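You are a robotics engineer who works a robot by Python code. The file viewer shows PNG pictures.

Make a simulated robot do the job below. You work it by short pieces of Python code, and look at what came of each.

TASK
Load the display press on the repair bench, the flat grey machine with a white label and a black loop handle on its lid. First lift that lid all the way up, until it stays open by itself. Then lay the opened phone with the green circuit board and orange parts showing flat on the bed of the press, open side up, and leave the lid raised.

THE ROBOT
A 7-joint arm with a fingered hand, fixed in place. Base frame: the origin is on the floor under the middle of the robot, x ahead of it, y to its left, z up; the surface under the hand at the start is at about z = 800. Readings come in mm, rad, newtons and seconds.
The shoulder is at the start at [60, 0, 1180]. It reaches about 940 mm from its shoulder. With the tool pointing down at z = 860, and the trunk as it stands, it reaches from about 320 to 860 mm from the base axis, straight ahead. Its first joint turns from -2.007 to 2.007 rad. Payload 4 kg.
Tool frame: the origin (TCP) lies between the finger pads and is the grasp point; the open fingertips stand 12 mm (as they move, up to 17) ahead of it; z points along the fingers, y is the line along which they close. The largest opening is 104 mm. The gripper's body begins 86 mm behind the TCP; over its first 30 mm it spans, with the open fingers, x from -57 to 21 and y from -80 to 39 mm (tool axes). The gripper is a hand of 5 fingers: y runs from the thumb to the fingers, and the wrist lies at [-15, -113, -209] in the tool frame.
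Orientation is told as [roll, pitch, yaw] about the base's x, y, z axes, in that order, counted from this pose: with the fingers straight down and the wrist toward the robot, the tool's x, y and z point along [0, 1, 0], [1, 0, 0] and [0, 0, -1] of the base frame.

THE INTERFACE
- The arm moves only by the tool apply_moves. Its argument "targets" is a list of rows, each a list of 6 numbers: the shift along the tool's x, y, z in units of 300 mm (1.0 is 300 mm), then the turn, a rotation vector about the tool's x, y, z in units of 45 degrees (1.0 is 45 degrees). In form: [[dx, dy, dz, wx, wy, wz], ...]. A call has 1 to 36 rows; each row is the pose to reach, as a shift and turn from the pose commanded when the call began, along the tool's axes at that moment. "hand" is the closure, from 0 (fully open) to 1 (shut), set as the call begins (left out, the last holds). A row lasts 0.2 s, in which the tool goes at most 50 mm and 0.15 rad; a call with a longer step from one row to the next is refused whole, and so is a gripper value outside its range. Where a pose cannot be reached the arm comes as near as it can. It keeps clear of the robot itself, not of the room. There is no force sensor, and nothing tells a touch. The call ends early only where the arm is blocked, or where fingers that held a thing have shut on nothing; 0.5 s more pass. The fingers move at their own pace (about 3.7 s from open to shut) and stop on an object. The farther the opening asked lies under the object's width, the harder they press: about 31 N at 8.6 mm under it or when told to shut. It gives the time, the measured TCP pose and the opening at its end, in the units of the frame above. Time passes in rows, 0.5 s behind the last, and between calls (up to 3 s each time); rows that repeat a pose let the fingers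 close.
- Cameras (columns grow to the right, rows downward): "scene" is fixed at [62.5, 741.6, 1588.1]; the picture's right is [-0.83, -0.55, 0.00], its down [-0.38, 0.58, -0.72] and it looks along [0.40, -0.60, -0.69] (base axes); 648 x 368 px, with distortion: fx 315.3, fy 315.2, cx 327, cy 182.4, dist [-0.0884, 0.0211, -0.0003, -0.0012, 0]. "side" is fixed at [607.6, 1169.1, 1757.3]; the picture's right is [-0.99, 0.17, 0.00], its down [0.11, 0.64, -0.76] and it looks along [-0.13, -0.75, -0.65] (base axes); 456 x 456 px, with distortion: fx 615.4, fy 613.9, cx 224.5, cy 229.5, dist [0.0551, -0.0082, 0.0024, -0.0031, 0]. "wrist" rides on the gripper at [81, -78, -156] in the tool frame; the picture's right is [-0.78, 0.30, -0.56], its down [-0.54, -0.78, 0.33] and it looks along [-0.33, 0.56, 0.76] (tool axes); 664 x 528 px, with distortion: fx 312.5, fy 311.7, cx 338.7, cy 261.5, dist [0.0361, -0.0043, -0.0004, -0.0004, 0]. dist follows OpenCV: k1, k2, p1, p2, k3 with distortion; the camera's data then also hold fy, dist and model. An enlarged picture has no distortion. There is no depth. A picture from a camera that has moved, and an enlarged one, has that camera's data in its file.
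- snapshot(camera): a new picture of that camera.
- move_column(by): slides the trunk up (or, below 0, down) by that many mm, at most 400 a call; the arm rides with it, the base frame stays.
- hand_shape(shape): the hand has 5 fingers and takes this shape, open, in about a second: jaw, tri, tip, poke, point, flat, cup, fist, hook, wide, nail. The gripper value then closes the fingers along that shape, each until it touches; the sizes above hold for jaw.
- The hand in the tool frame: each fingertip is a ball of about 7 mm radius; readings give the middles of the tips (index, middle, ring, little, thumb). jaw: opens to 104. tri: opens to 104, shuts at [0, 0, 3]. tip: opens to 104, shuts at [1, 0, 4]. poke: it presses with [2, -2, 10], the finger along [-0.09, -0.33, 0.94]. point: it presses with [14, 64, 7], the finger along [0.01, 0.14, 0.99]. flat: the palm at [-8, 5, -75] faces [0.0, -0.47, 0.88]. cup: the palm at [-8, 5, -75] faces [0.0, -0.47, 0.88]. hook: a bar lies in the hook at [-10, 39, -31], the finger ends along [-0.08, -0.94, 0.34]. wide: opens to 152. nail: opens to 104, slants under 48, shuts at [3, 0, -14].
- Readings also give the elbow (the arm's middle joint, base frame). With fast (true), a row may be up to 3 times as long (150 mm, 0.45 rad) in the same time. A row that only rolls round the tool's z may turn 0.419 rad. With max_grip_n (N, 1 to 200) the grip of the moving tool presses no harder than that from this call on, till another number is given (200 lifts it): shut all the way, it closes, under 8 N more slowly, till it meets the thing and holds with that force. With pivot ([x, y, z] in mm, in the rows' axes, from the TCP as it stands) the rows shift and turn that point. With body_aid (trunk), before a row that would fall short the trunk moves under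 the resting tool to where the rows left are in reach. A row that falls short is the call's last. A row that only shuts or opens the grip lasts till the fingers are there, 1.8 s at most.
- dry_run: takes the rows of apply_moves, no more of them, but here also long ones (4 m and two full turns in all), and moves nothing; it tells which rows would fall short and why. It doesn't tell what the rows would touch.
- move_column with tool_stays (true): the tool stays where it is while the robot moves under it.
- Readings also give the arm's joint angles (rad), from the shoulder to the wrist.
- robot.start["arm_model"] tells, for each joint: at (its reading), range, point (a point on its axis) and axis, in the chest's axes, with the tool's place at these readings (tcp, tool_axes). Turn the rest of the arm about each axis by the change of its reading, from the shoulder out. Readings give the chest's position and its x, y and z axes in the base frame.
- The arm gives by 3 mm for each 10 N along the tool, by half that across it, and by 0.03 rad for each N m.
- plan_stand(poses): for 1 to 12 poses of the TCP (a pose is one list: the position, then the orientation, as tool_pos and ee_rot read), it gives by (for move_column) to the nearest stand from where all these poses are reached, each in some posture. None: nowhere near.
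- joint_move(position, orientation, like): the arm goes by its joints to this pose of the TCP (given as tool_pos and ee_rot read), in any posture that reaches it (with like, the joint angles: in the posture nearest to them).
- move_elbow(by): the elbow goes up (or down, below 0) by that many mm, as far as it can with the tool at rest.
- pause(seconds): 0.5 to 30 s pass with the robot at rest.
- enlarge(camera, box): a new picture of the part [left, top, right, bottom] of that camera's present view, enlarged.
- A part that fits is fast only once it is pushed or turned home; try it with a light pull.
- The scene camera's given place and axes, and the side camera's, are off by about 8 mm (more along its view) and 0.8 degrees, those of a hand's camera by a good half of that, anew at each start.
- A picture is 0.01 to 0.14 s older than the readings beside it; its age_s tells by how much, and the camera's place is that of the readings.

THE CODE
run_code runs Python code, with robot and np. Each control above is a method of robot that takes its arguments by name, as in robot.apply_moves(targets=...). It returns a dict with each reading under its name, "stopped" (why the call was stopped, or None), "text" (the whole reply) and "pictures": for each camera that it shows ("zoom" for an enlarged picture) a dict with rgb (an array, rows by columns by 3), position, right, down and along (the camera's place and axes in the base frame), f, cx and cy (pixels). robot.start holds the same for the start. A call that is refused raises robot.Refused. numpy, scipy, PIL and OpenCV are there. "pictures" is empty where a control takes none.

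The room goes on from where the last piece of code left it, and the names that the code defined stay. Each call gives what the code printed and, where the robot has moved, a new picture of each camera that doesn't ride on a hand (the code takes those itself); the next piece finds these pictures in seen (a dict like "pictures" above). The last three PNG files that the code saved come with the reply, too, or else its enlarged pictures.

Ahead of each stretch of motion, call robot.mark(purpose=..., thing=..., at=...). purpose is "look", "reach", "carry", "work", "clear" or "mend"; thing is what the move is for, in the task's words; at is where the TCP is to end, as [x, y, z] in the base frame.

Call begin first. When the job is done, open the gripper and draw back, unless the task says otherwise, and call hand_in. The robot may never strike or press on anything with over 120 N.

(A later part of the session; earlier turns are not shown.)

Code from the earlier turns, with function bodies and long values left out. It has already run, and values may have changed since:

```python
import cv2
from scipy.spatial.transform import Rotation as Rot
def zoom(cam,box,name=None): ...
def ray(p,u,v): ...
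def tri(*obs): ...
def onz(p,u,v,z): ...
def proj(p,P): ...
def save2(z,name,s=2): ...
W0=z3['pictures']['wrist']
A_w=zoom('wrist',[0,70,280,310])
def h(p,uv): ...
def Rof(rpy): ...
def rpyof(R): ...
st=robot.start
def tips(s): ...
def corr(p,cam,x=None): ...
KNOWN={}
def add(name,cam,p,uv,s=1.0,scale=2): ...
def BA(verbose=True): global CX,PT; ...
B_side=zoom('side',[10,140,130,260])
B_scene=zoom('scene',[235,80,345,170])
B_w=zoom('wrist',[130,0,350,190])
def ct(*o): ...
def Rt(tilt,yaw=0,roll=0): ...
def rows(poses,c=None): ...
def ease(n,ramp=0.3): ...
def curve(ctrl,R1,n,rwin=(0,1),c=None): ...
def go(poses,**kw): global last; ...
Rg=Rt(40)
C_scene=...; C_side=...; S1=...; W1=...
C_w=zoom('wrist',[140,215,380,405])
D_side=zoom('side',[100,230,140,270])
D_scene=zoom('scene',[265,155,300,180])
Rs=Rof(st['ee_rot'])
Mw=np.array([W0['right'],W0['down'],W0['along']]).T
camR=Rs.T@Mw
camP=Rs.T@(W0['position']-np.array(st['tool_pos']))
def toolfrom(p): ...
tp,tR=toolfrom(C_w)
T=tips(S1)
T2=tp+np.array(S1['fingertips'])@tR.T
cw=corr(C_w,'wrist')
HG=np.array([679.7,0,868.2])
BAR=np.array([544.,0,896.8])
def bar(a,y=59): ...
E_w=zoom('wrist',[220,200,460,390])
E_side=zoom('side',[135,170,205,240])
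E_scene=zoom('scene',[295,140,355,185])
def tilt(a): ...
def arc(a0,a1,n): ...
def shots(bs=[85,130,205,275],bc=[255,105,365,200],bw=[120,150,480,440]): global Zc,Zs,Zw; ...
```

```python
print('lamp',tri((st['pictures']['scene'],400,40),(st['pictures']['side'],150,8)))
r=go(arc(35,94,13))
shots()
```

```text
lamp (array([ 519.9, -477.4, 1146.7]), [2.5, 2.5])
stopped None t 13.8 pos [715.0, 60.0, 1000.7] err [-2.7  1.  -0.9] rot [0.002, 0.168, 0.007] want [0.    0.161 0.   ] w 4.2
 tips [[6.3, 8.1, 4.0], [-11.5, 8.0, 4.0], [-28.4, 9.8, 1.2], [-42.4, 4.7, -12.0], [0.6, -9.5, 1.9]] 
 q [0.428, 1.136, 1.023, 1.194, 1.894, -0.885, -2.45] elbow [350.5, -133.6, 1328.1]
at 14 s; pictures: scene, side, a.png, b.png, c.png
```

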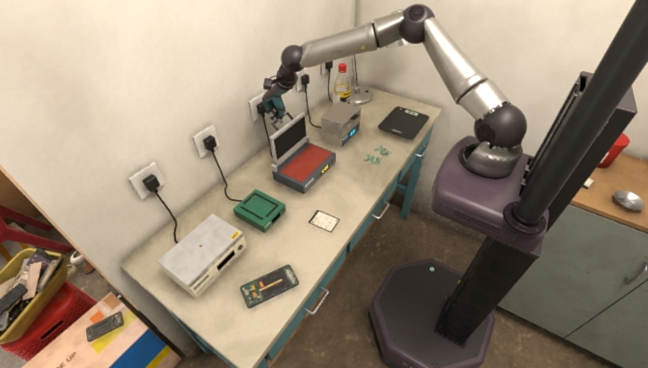

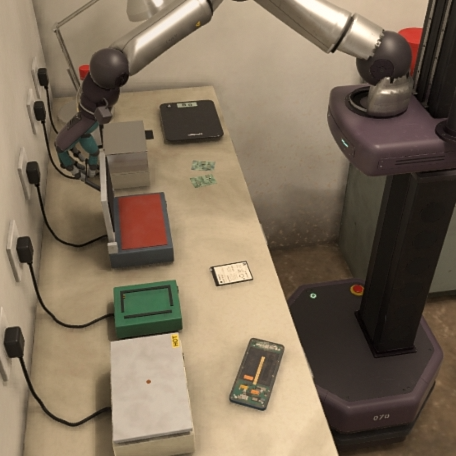

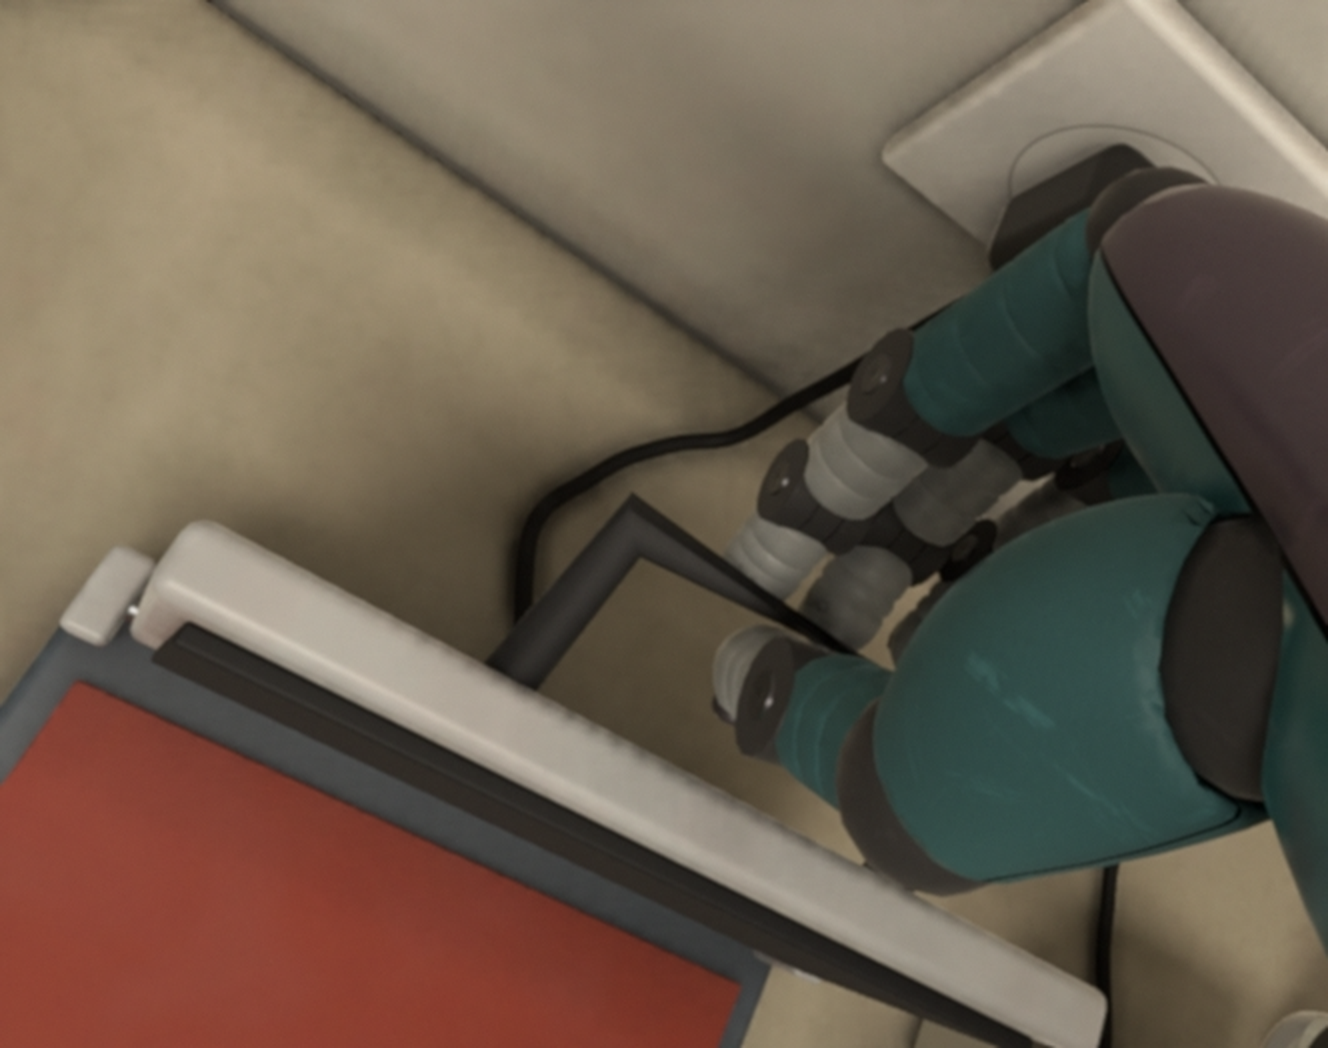

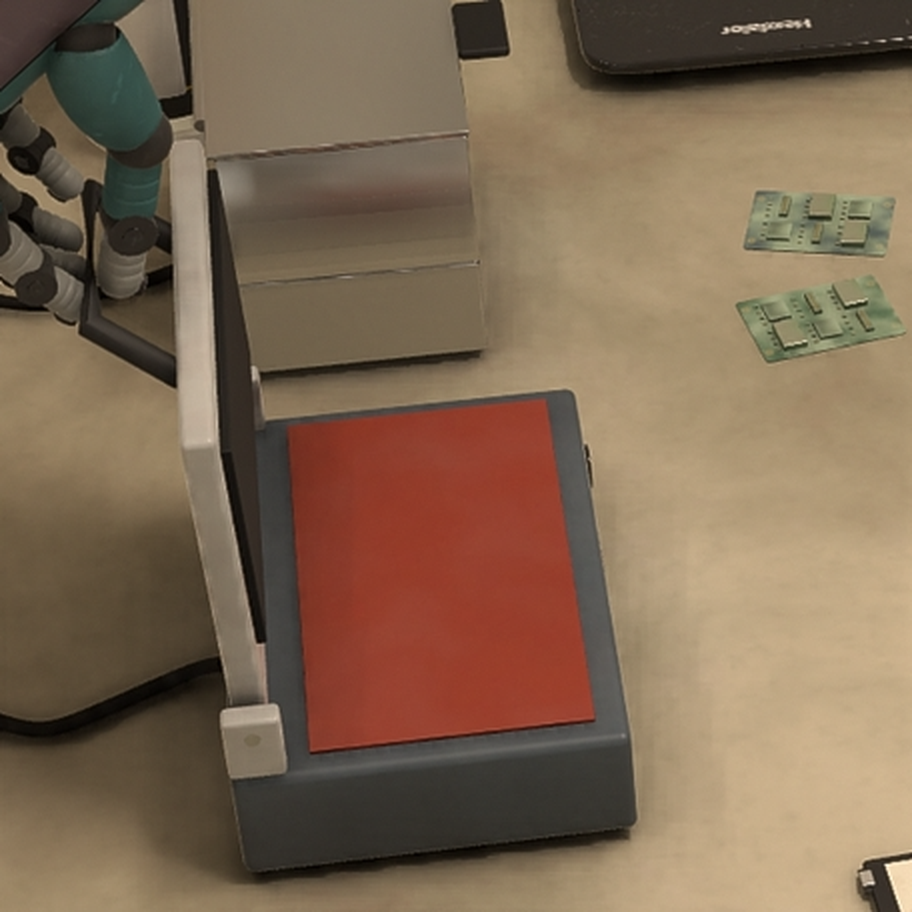

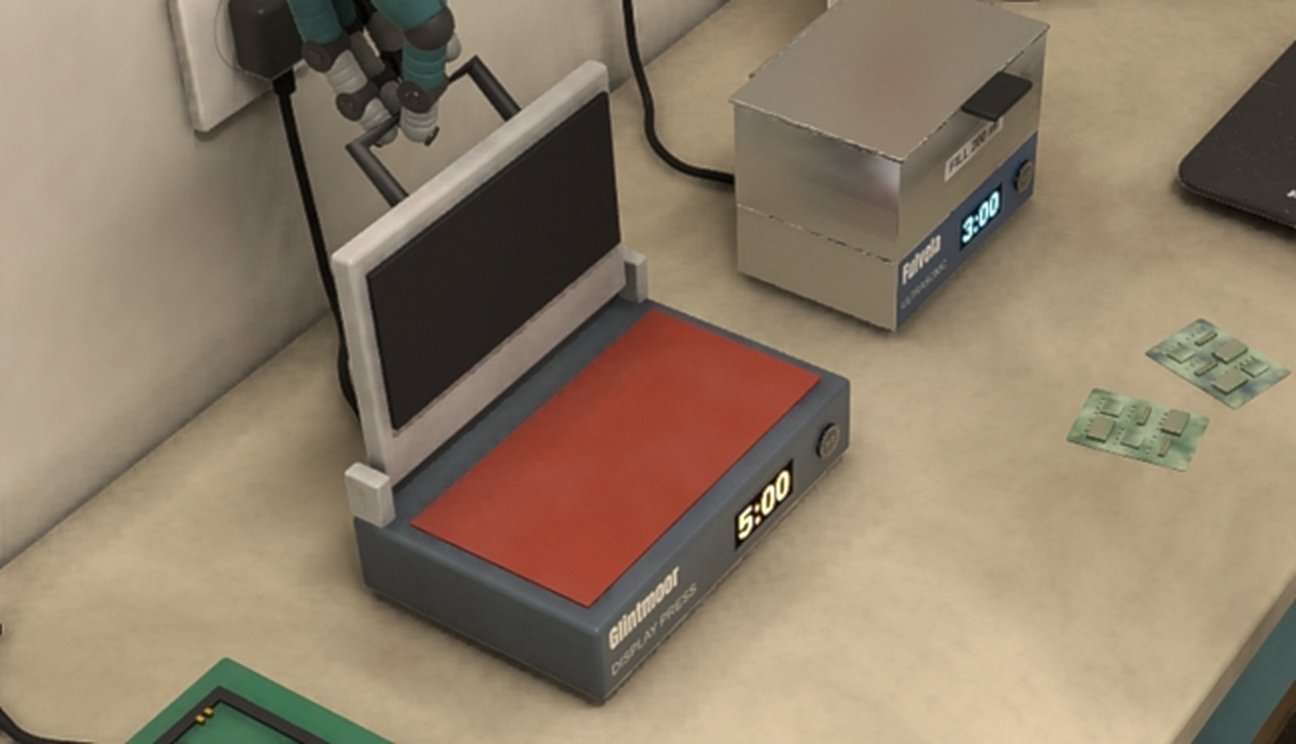

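```python
def ang(P):
    v=np.array(P)-HG;v0=BAR-HG
    return np.degrees(np.arctan2(v[2],-v[0])-np.arctan2(v0[2],-v0[0]))
tp,tR=toolfrom(Zw);print('settled',tp.round(1),ang(tp))
print('corner',ct(('side',Zs,(86,328)),('scene',Zc,(353,149)),('wrist',Zw,(635,525))))
a=94
hist=[]
while a<103:
    r=go([(bar(x),Rt(tilt(x))) for x in (a+2,a+3)]);a+=3
    w=robot.snapshot(camera='wrist')['pictures']['wrist'];tp,tR=toolfrom(w)
    th=r['fingertips'][4][1]
    lag=(a-ang(tp))*2.42+(-9.5-th)
    hist.append((a,zoom('side',[55,140,135,260])))
    print('a',a,'settled',round(ang(tp),2),'thumb',th,'lag',round(lag,1))
    if lag>2.8 or r['stopped']:break
shots(bs=[45,120,185,275],bc=[240,85,350,200])
```

```text
settled [ 713.9   59.2 1001. ] 92.55100034744707
corner (array([ 716.1,   89.7, 1001.3]), [0.8, 1.2, 2.0])
stopped None t 14.6 pos [723.0, 60.3, 998.9] err [-1.6  1.3 -0.5] rot [0.003, 0.197, 0.01] want [0.    0.189 0.   ] w 3.9
 tips [[6.3, 8.1, 4.0], [-11.5, 8.0, 4.0], [-28.4, 9.8, 1.2], [-42.4, 4.7, -12.0], [0.6, -9.5, 1.9]] 
 q [0.403, 1.168, 1.031, 1.124, 1.916, -0.929, -2.506] elbow [355.1, -123.6, 1317.5]
a 97 settled 96.34 thumb -9.5 lag 1.6
stopped None t 15.6 pos [729.3, 60.2, 995.2] err [-2.1  1.2 -1.7] rot [0.003, 0.218, 0.007] want [0.    0.216 0.   ] w 3.7
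 tips [[5.8, 7.0, 3.4], [-11.5, 8.0, 4.0], [-26.6, 9.9, -0.2], [-42.4, 4.7, -12.0], [-0.2, -9.0, 2.2]] 
 q [0.379, 1.196, 1.035, 1.056, 1.936, -0.965, -2.548] elbow [365.2, -121.8, 1309.4]
a 100 settled 99.16 thumb -9.0 lag 1.5
stopped None t 16.5 pos [736.1, 59.9, 992.5] err [-2.   0.9 -1.5] rot [0.001, 0.249, 0.001] want [0.    0.244 0.   ] w 3.7
 tips [[5.8, 7.0, 3.4], [-11.5, 8.0, 4.0], [-26.6, 9.9, -0.2], [-42.4, 4.7, -12.0], [-0.2, -9.0, 2.2]] 
 q [0.349, 1.227, 1.04, 0.979, 1.955, -1.011, -2.592] elbow [369.0, -112.6, 1297.1]
a 103 settled 102.61 thumb -9.0 lag 0.4
at 16 s; pictures: scene, side, a.png, b.png, c.png
```

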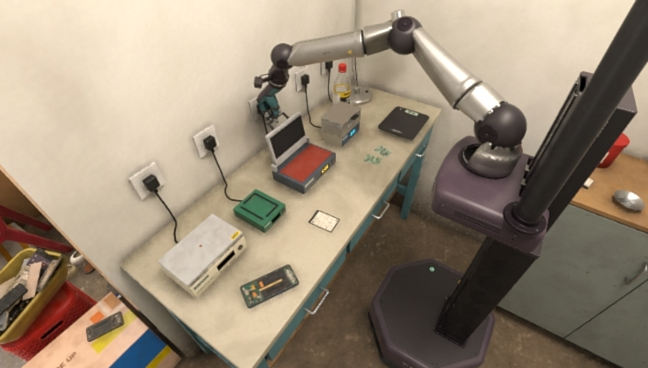

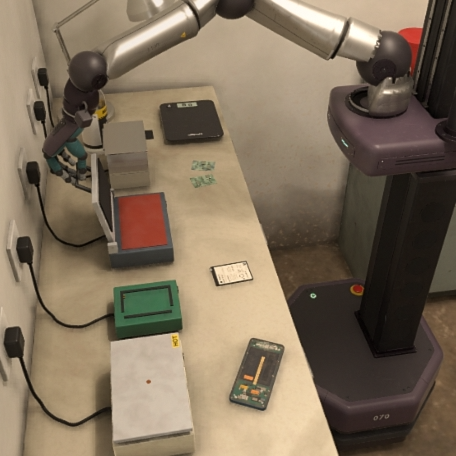

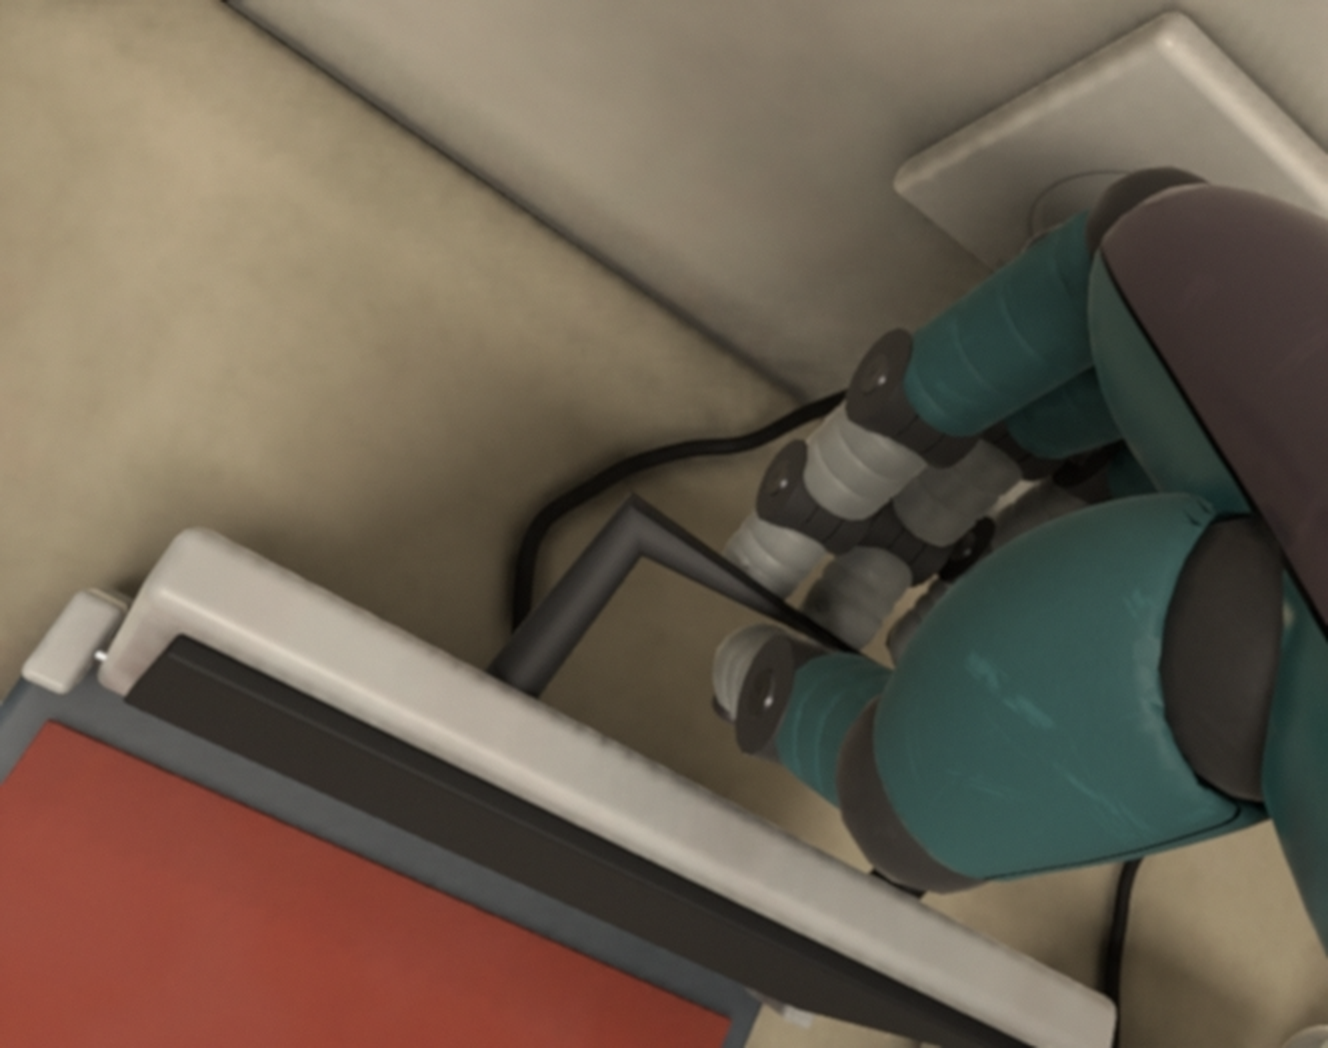

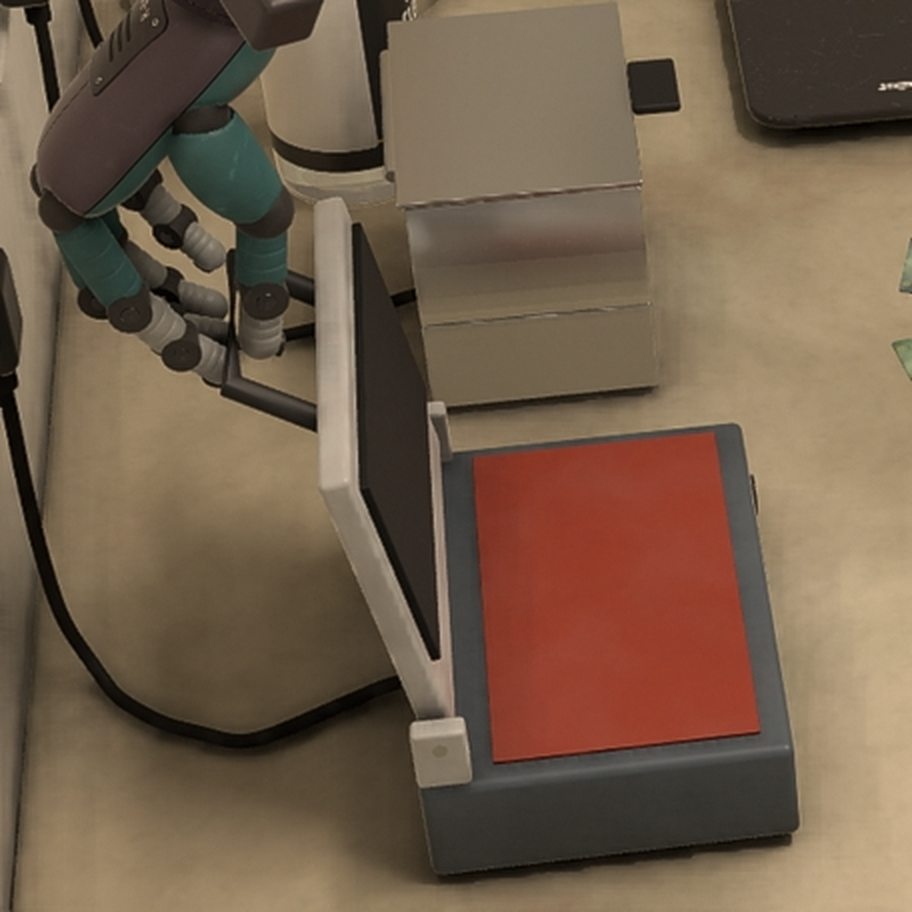

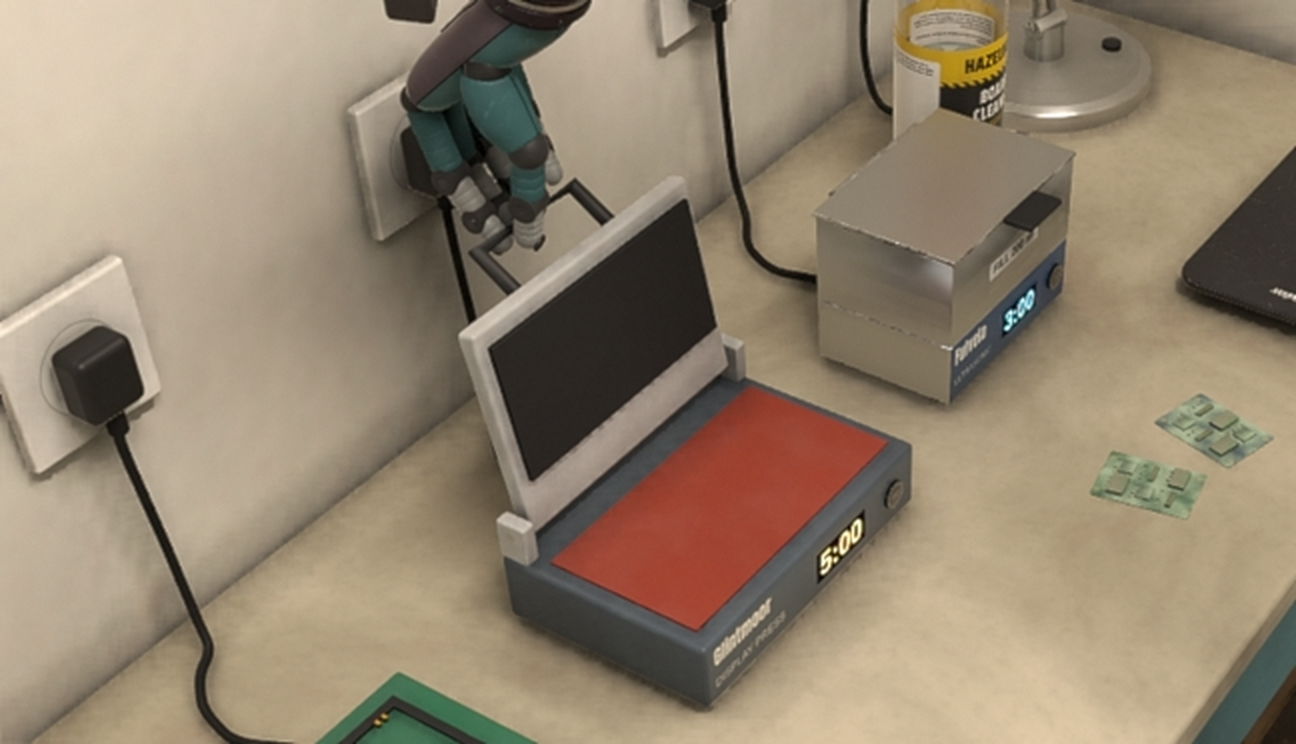

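```python
while a<112:
    r=go([(bar(x),Rt(tilt(103))) for x in (a+2,a+3)]);a+=3
    w=robot.snapshot(camera='wrist')['pictures']['wrist'];tp,tR=toolfrom(w)
    th=r['fingertips'][4][1]
    lag=(a-ang(tp))*2.42+(-9.2-th)
    hist.append((a,zoom('side',[55,140,135,260])))
    print('a',a,'settled',round(ang(tp),2),'thumb',th,'lag',round(lag,1))
    if lag>3.0 or r['stopped']:break
shots(bs=[45,120,185,275],bc=[240,85,350,200])
```

```text
stopped None t 17.2 pos [741.5, 59.1, 989.0] err [-3.1  0.1 -1.8] rot [0.001, 0.249, 0.001] want [0.    0.244 0.   ] w 3.7
 tips [[5.8, 7.0, 3.4], [-11.5, 8.0, 4.0], [-26.6, 9.9, -0.2], [-42.4, 4.7, -12.0], [-0.2, -9.0, 2.2]] 
 q [0.335, 1.243, 1.04, 0.946, 1.955, -1.016, -2.608] elbow [369.5, -111.6, 1293.1]
a 106 settled 104.37 thumb -9.0 lag 3.8
at 17 s; pictures: scene, side, a.png, b.png, c.png
```

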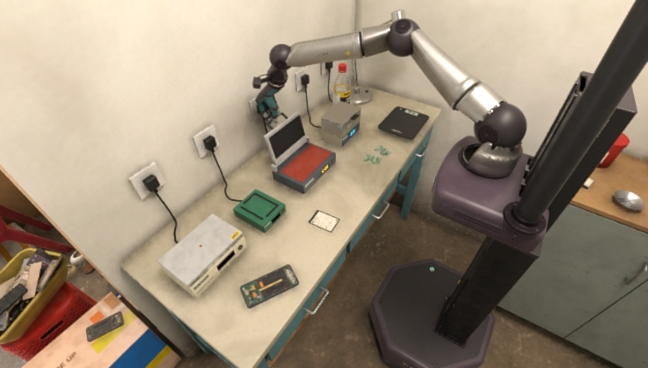

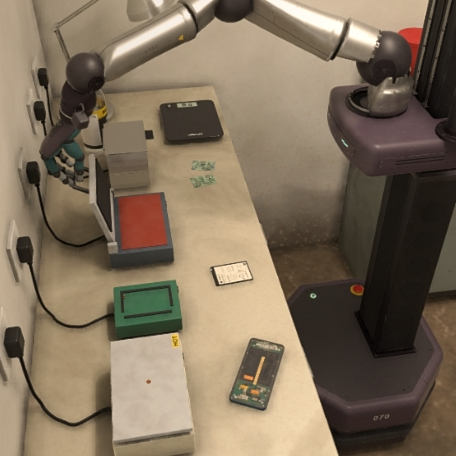

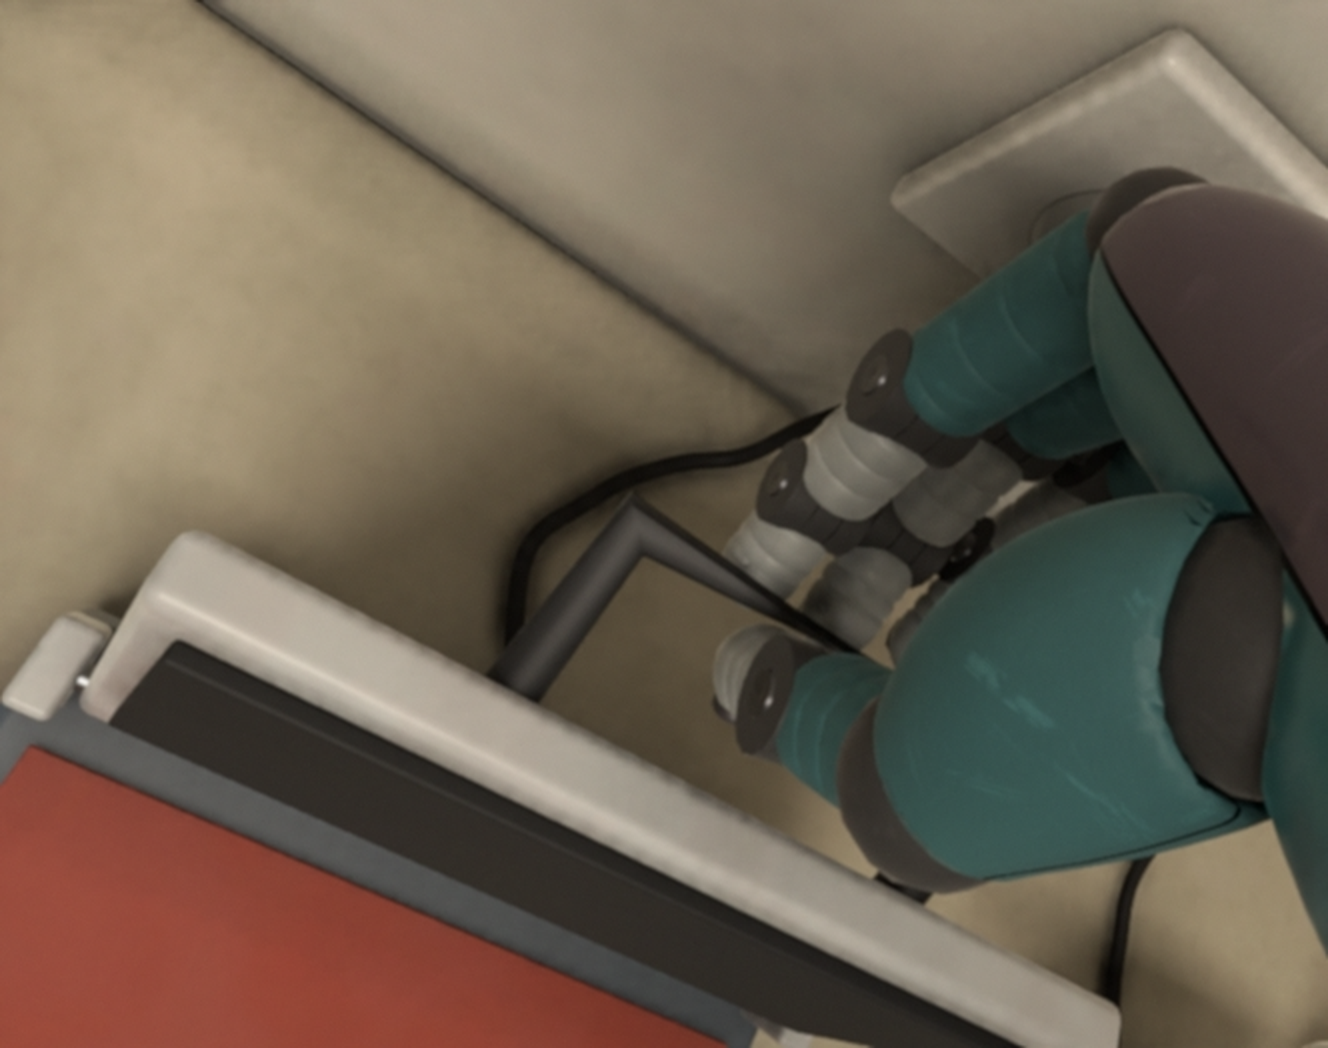

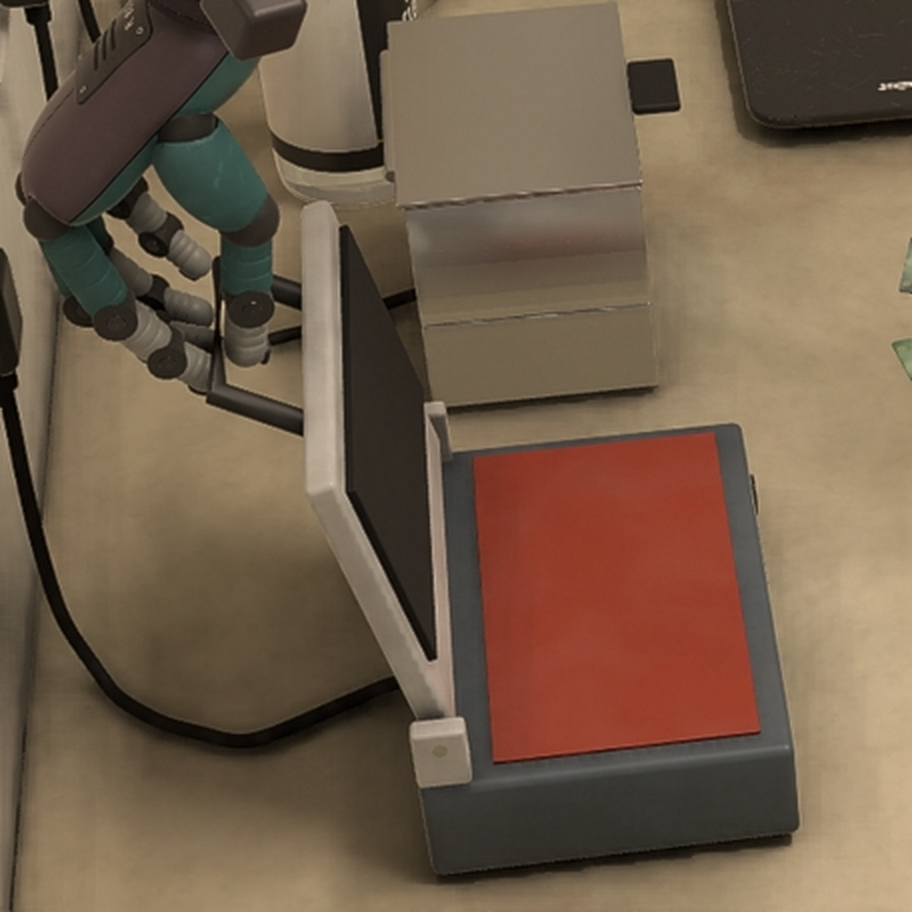

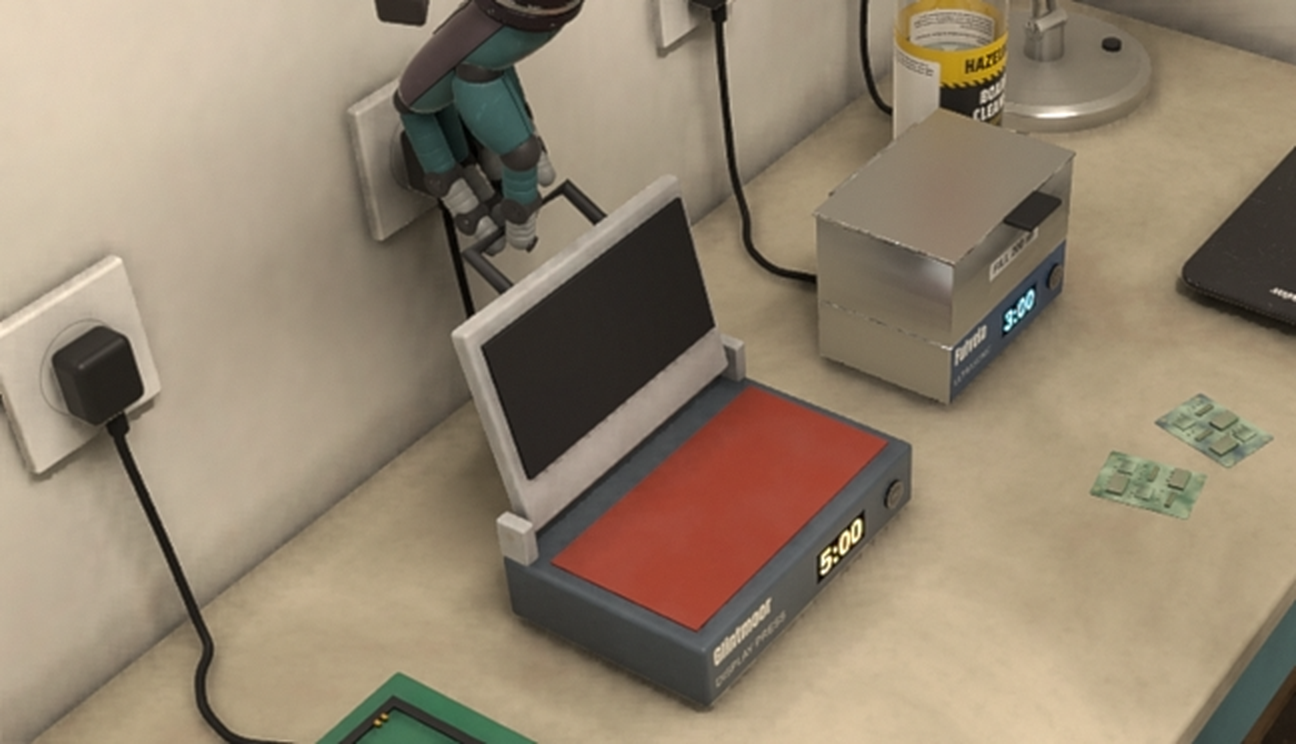

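```python
def gray(z): return cv2.cvtColor(z['rgb'],cv2.COLOR_RGB2GRAY).astype(np.float32)
def track(z0,z1,uv,w=16,s=24):
    u,v=int(uv[0]),int(uv[1]);g0,g1=gray(z0),gray(z1)
    m=cv2.matchTemplate(g1[v-w-s:v+w+s+1,u-w-s:u+w+s+1],g0[v-w:v+w+1,u-w:u+w+1],cv2.TM_CCOEFF_NORMED)
    j,i=np.unravel_index(m.argmax(),m.shape)
    sub=lambda a,b,c:0.5*(a-c)/(a-2*b+c)
    return np.array([i-s+sub(*m[j,i-1:i+2]),j-s+sub(*m[j-1:j+2,i])])
uv=np.array([161.,247.]);prev=Zs;Zw0=Zw
while a<115:
    r=go([(bar(x),Rt(tilt(103))) for x in (a+2,a+3)]);a+=3
    zs=zoom('side',[45,120,185,275]);zw=zoom('wrist',[120,150,480,440])
    d=track(prev,zs,uv);uv+=d;prev=zs
    dt=track(Zw0,zw,(380,347))
    print('a',a,'lid px',d.round(2),'thumb px',dt.round(2))
    if np.linalg.norm(d)<5.8 or np.linalg.norm(dt)>2.5 or r['stopped']:break
shots(bs=[45,120,185,275],bc=[240,85,350,200])
```

```text
stopped None t 18.0 pos [747.6, 58.9, 987.9] err [-3.3 -0.1  0.7] rot [-0.001, 0.249, 0.001] want [0.    0.244 0.   ] w 3.0
 tips [[5.6, 6.6, 3.3], [-11.1, 6.1, 3.5], [-27.2, 7.4, 0.2], [-42.4, 4.7, -12.0], [0.1, -10.4, 2.0]] 
 q [0.316, 1.264, 1.04, 0.902, 1.955, -1.025, -2.627] elbow [375.0, -102.6, 1287.7]
a 109 lid px [-5.16  1.75] thumb px [-1.   2.8]
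at 18 s; pictures: scene, side, a.png, b.png, c.png
```

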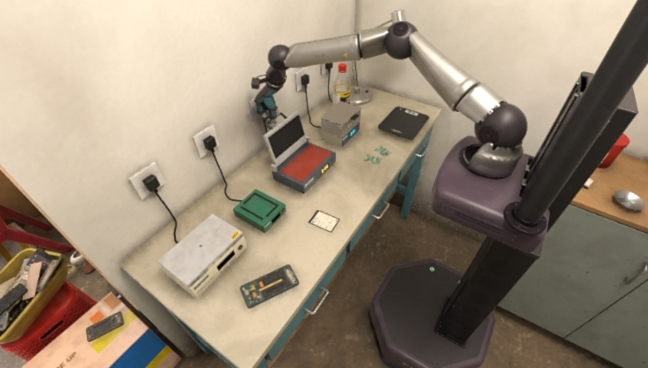

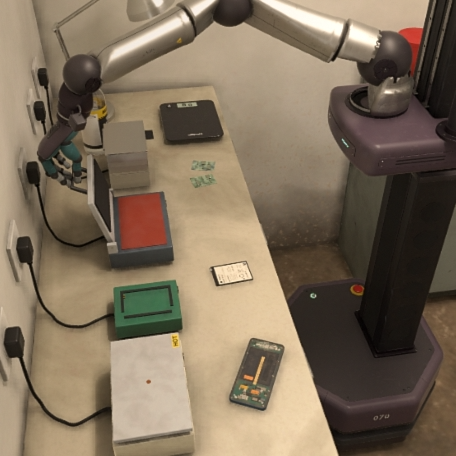

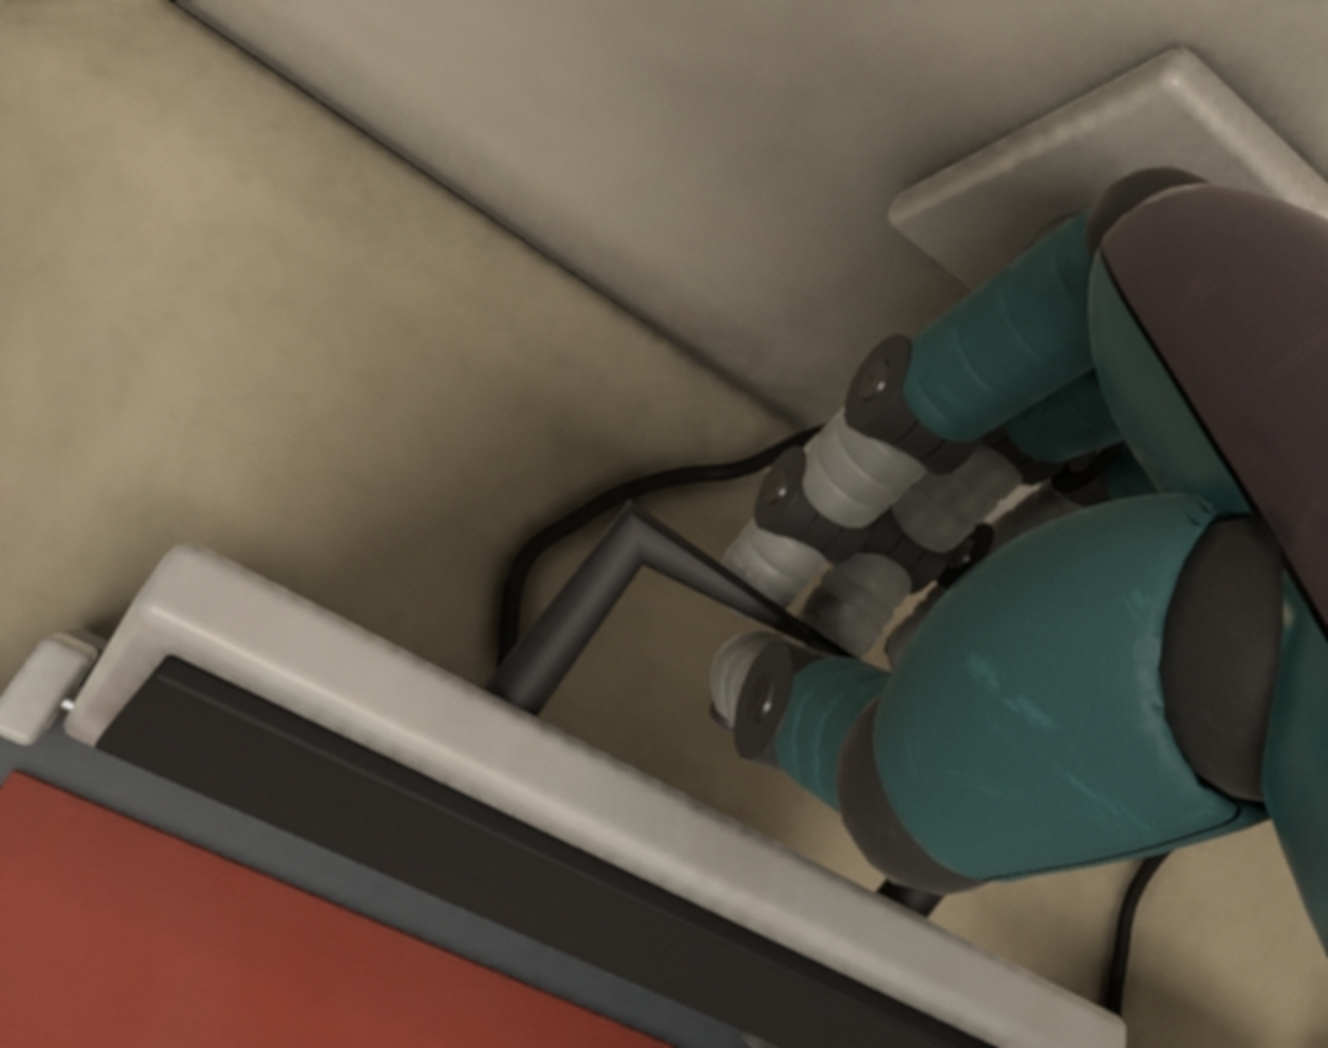

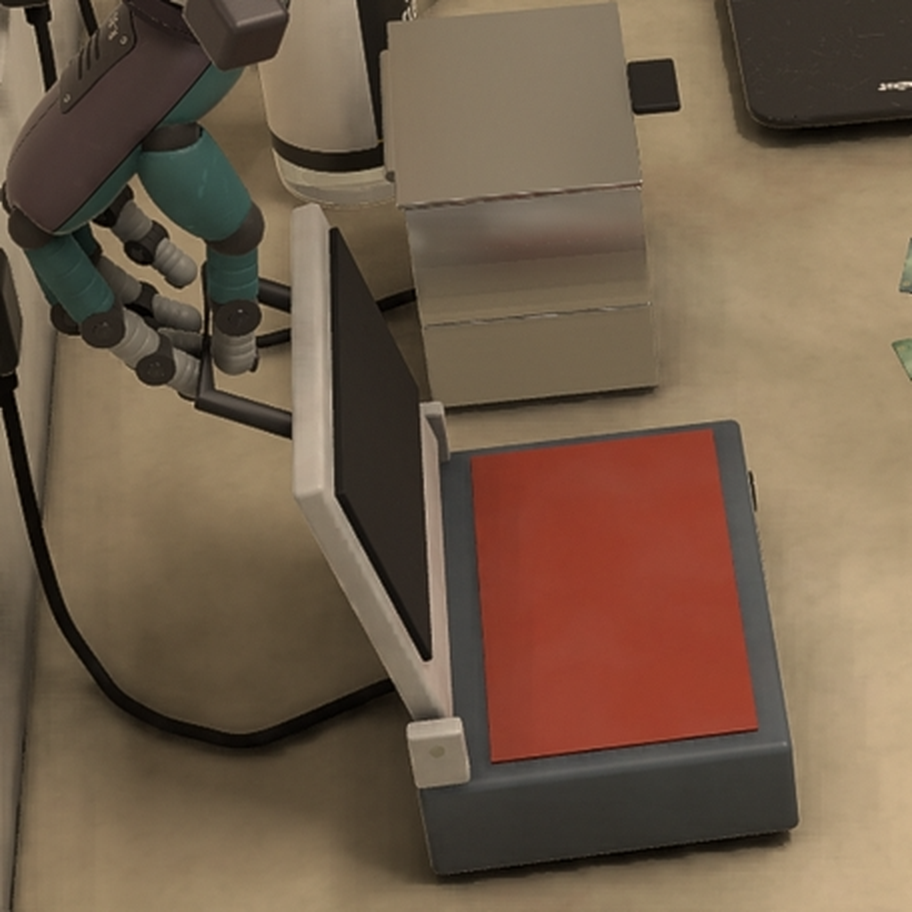

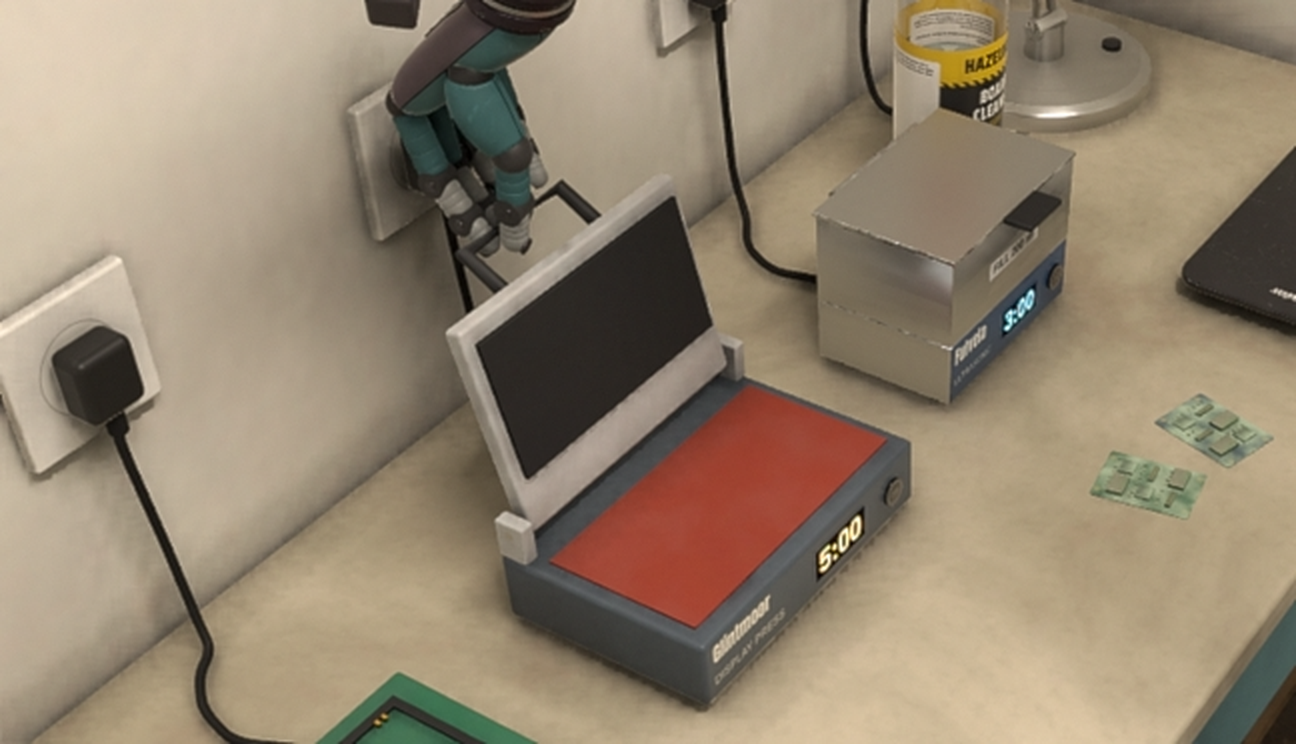

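```python
Rr=Rt(tilt(103))
robot.mark(purpose='clear',thing='lid of the display press',at=[float(v) for v in bar(105)-35*Rr[:,2]])
r=go([(bar(x),Rr) for x in (107,105.7,105)],hand=0.80)
shots(bs=[45,120,185,275],bc=[240,85,350,200])
```

```text
stopped None t 19.2 pos [742.3, 60.4, 992.0] err [-0.1  1.4  0.1] rot [0.002, 0.244, -0.002] want [0.    0.244 0.   ] w 22.9
 tips [[6.3, 18.8, 3.5], [-11.1, 18.2, 3.1], [-28.1, 18.3, 0.3], [-42.3, 19.7, -11.7], [-0.1, -18.8, 3.2]] 
 q [0.333, 1.243, 1.042, 0.944, 1.95, -1.018, -2.602] elbow [373.9, -107.6, 1293.5]
at 19 s; pictures: scene, side, a.png, b.png, c.png
```

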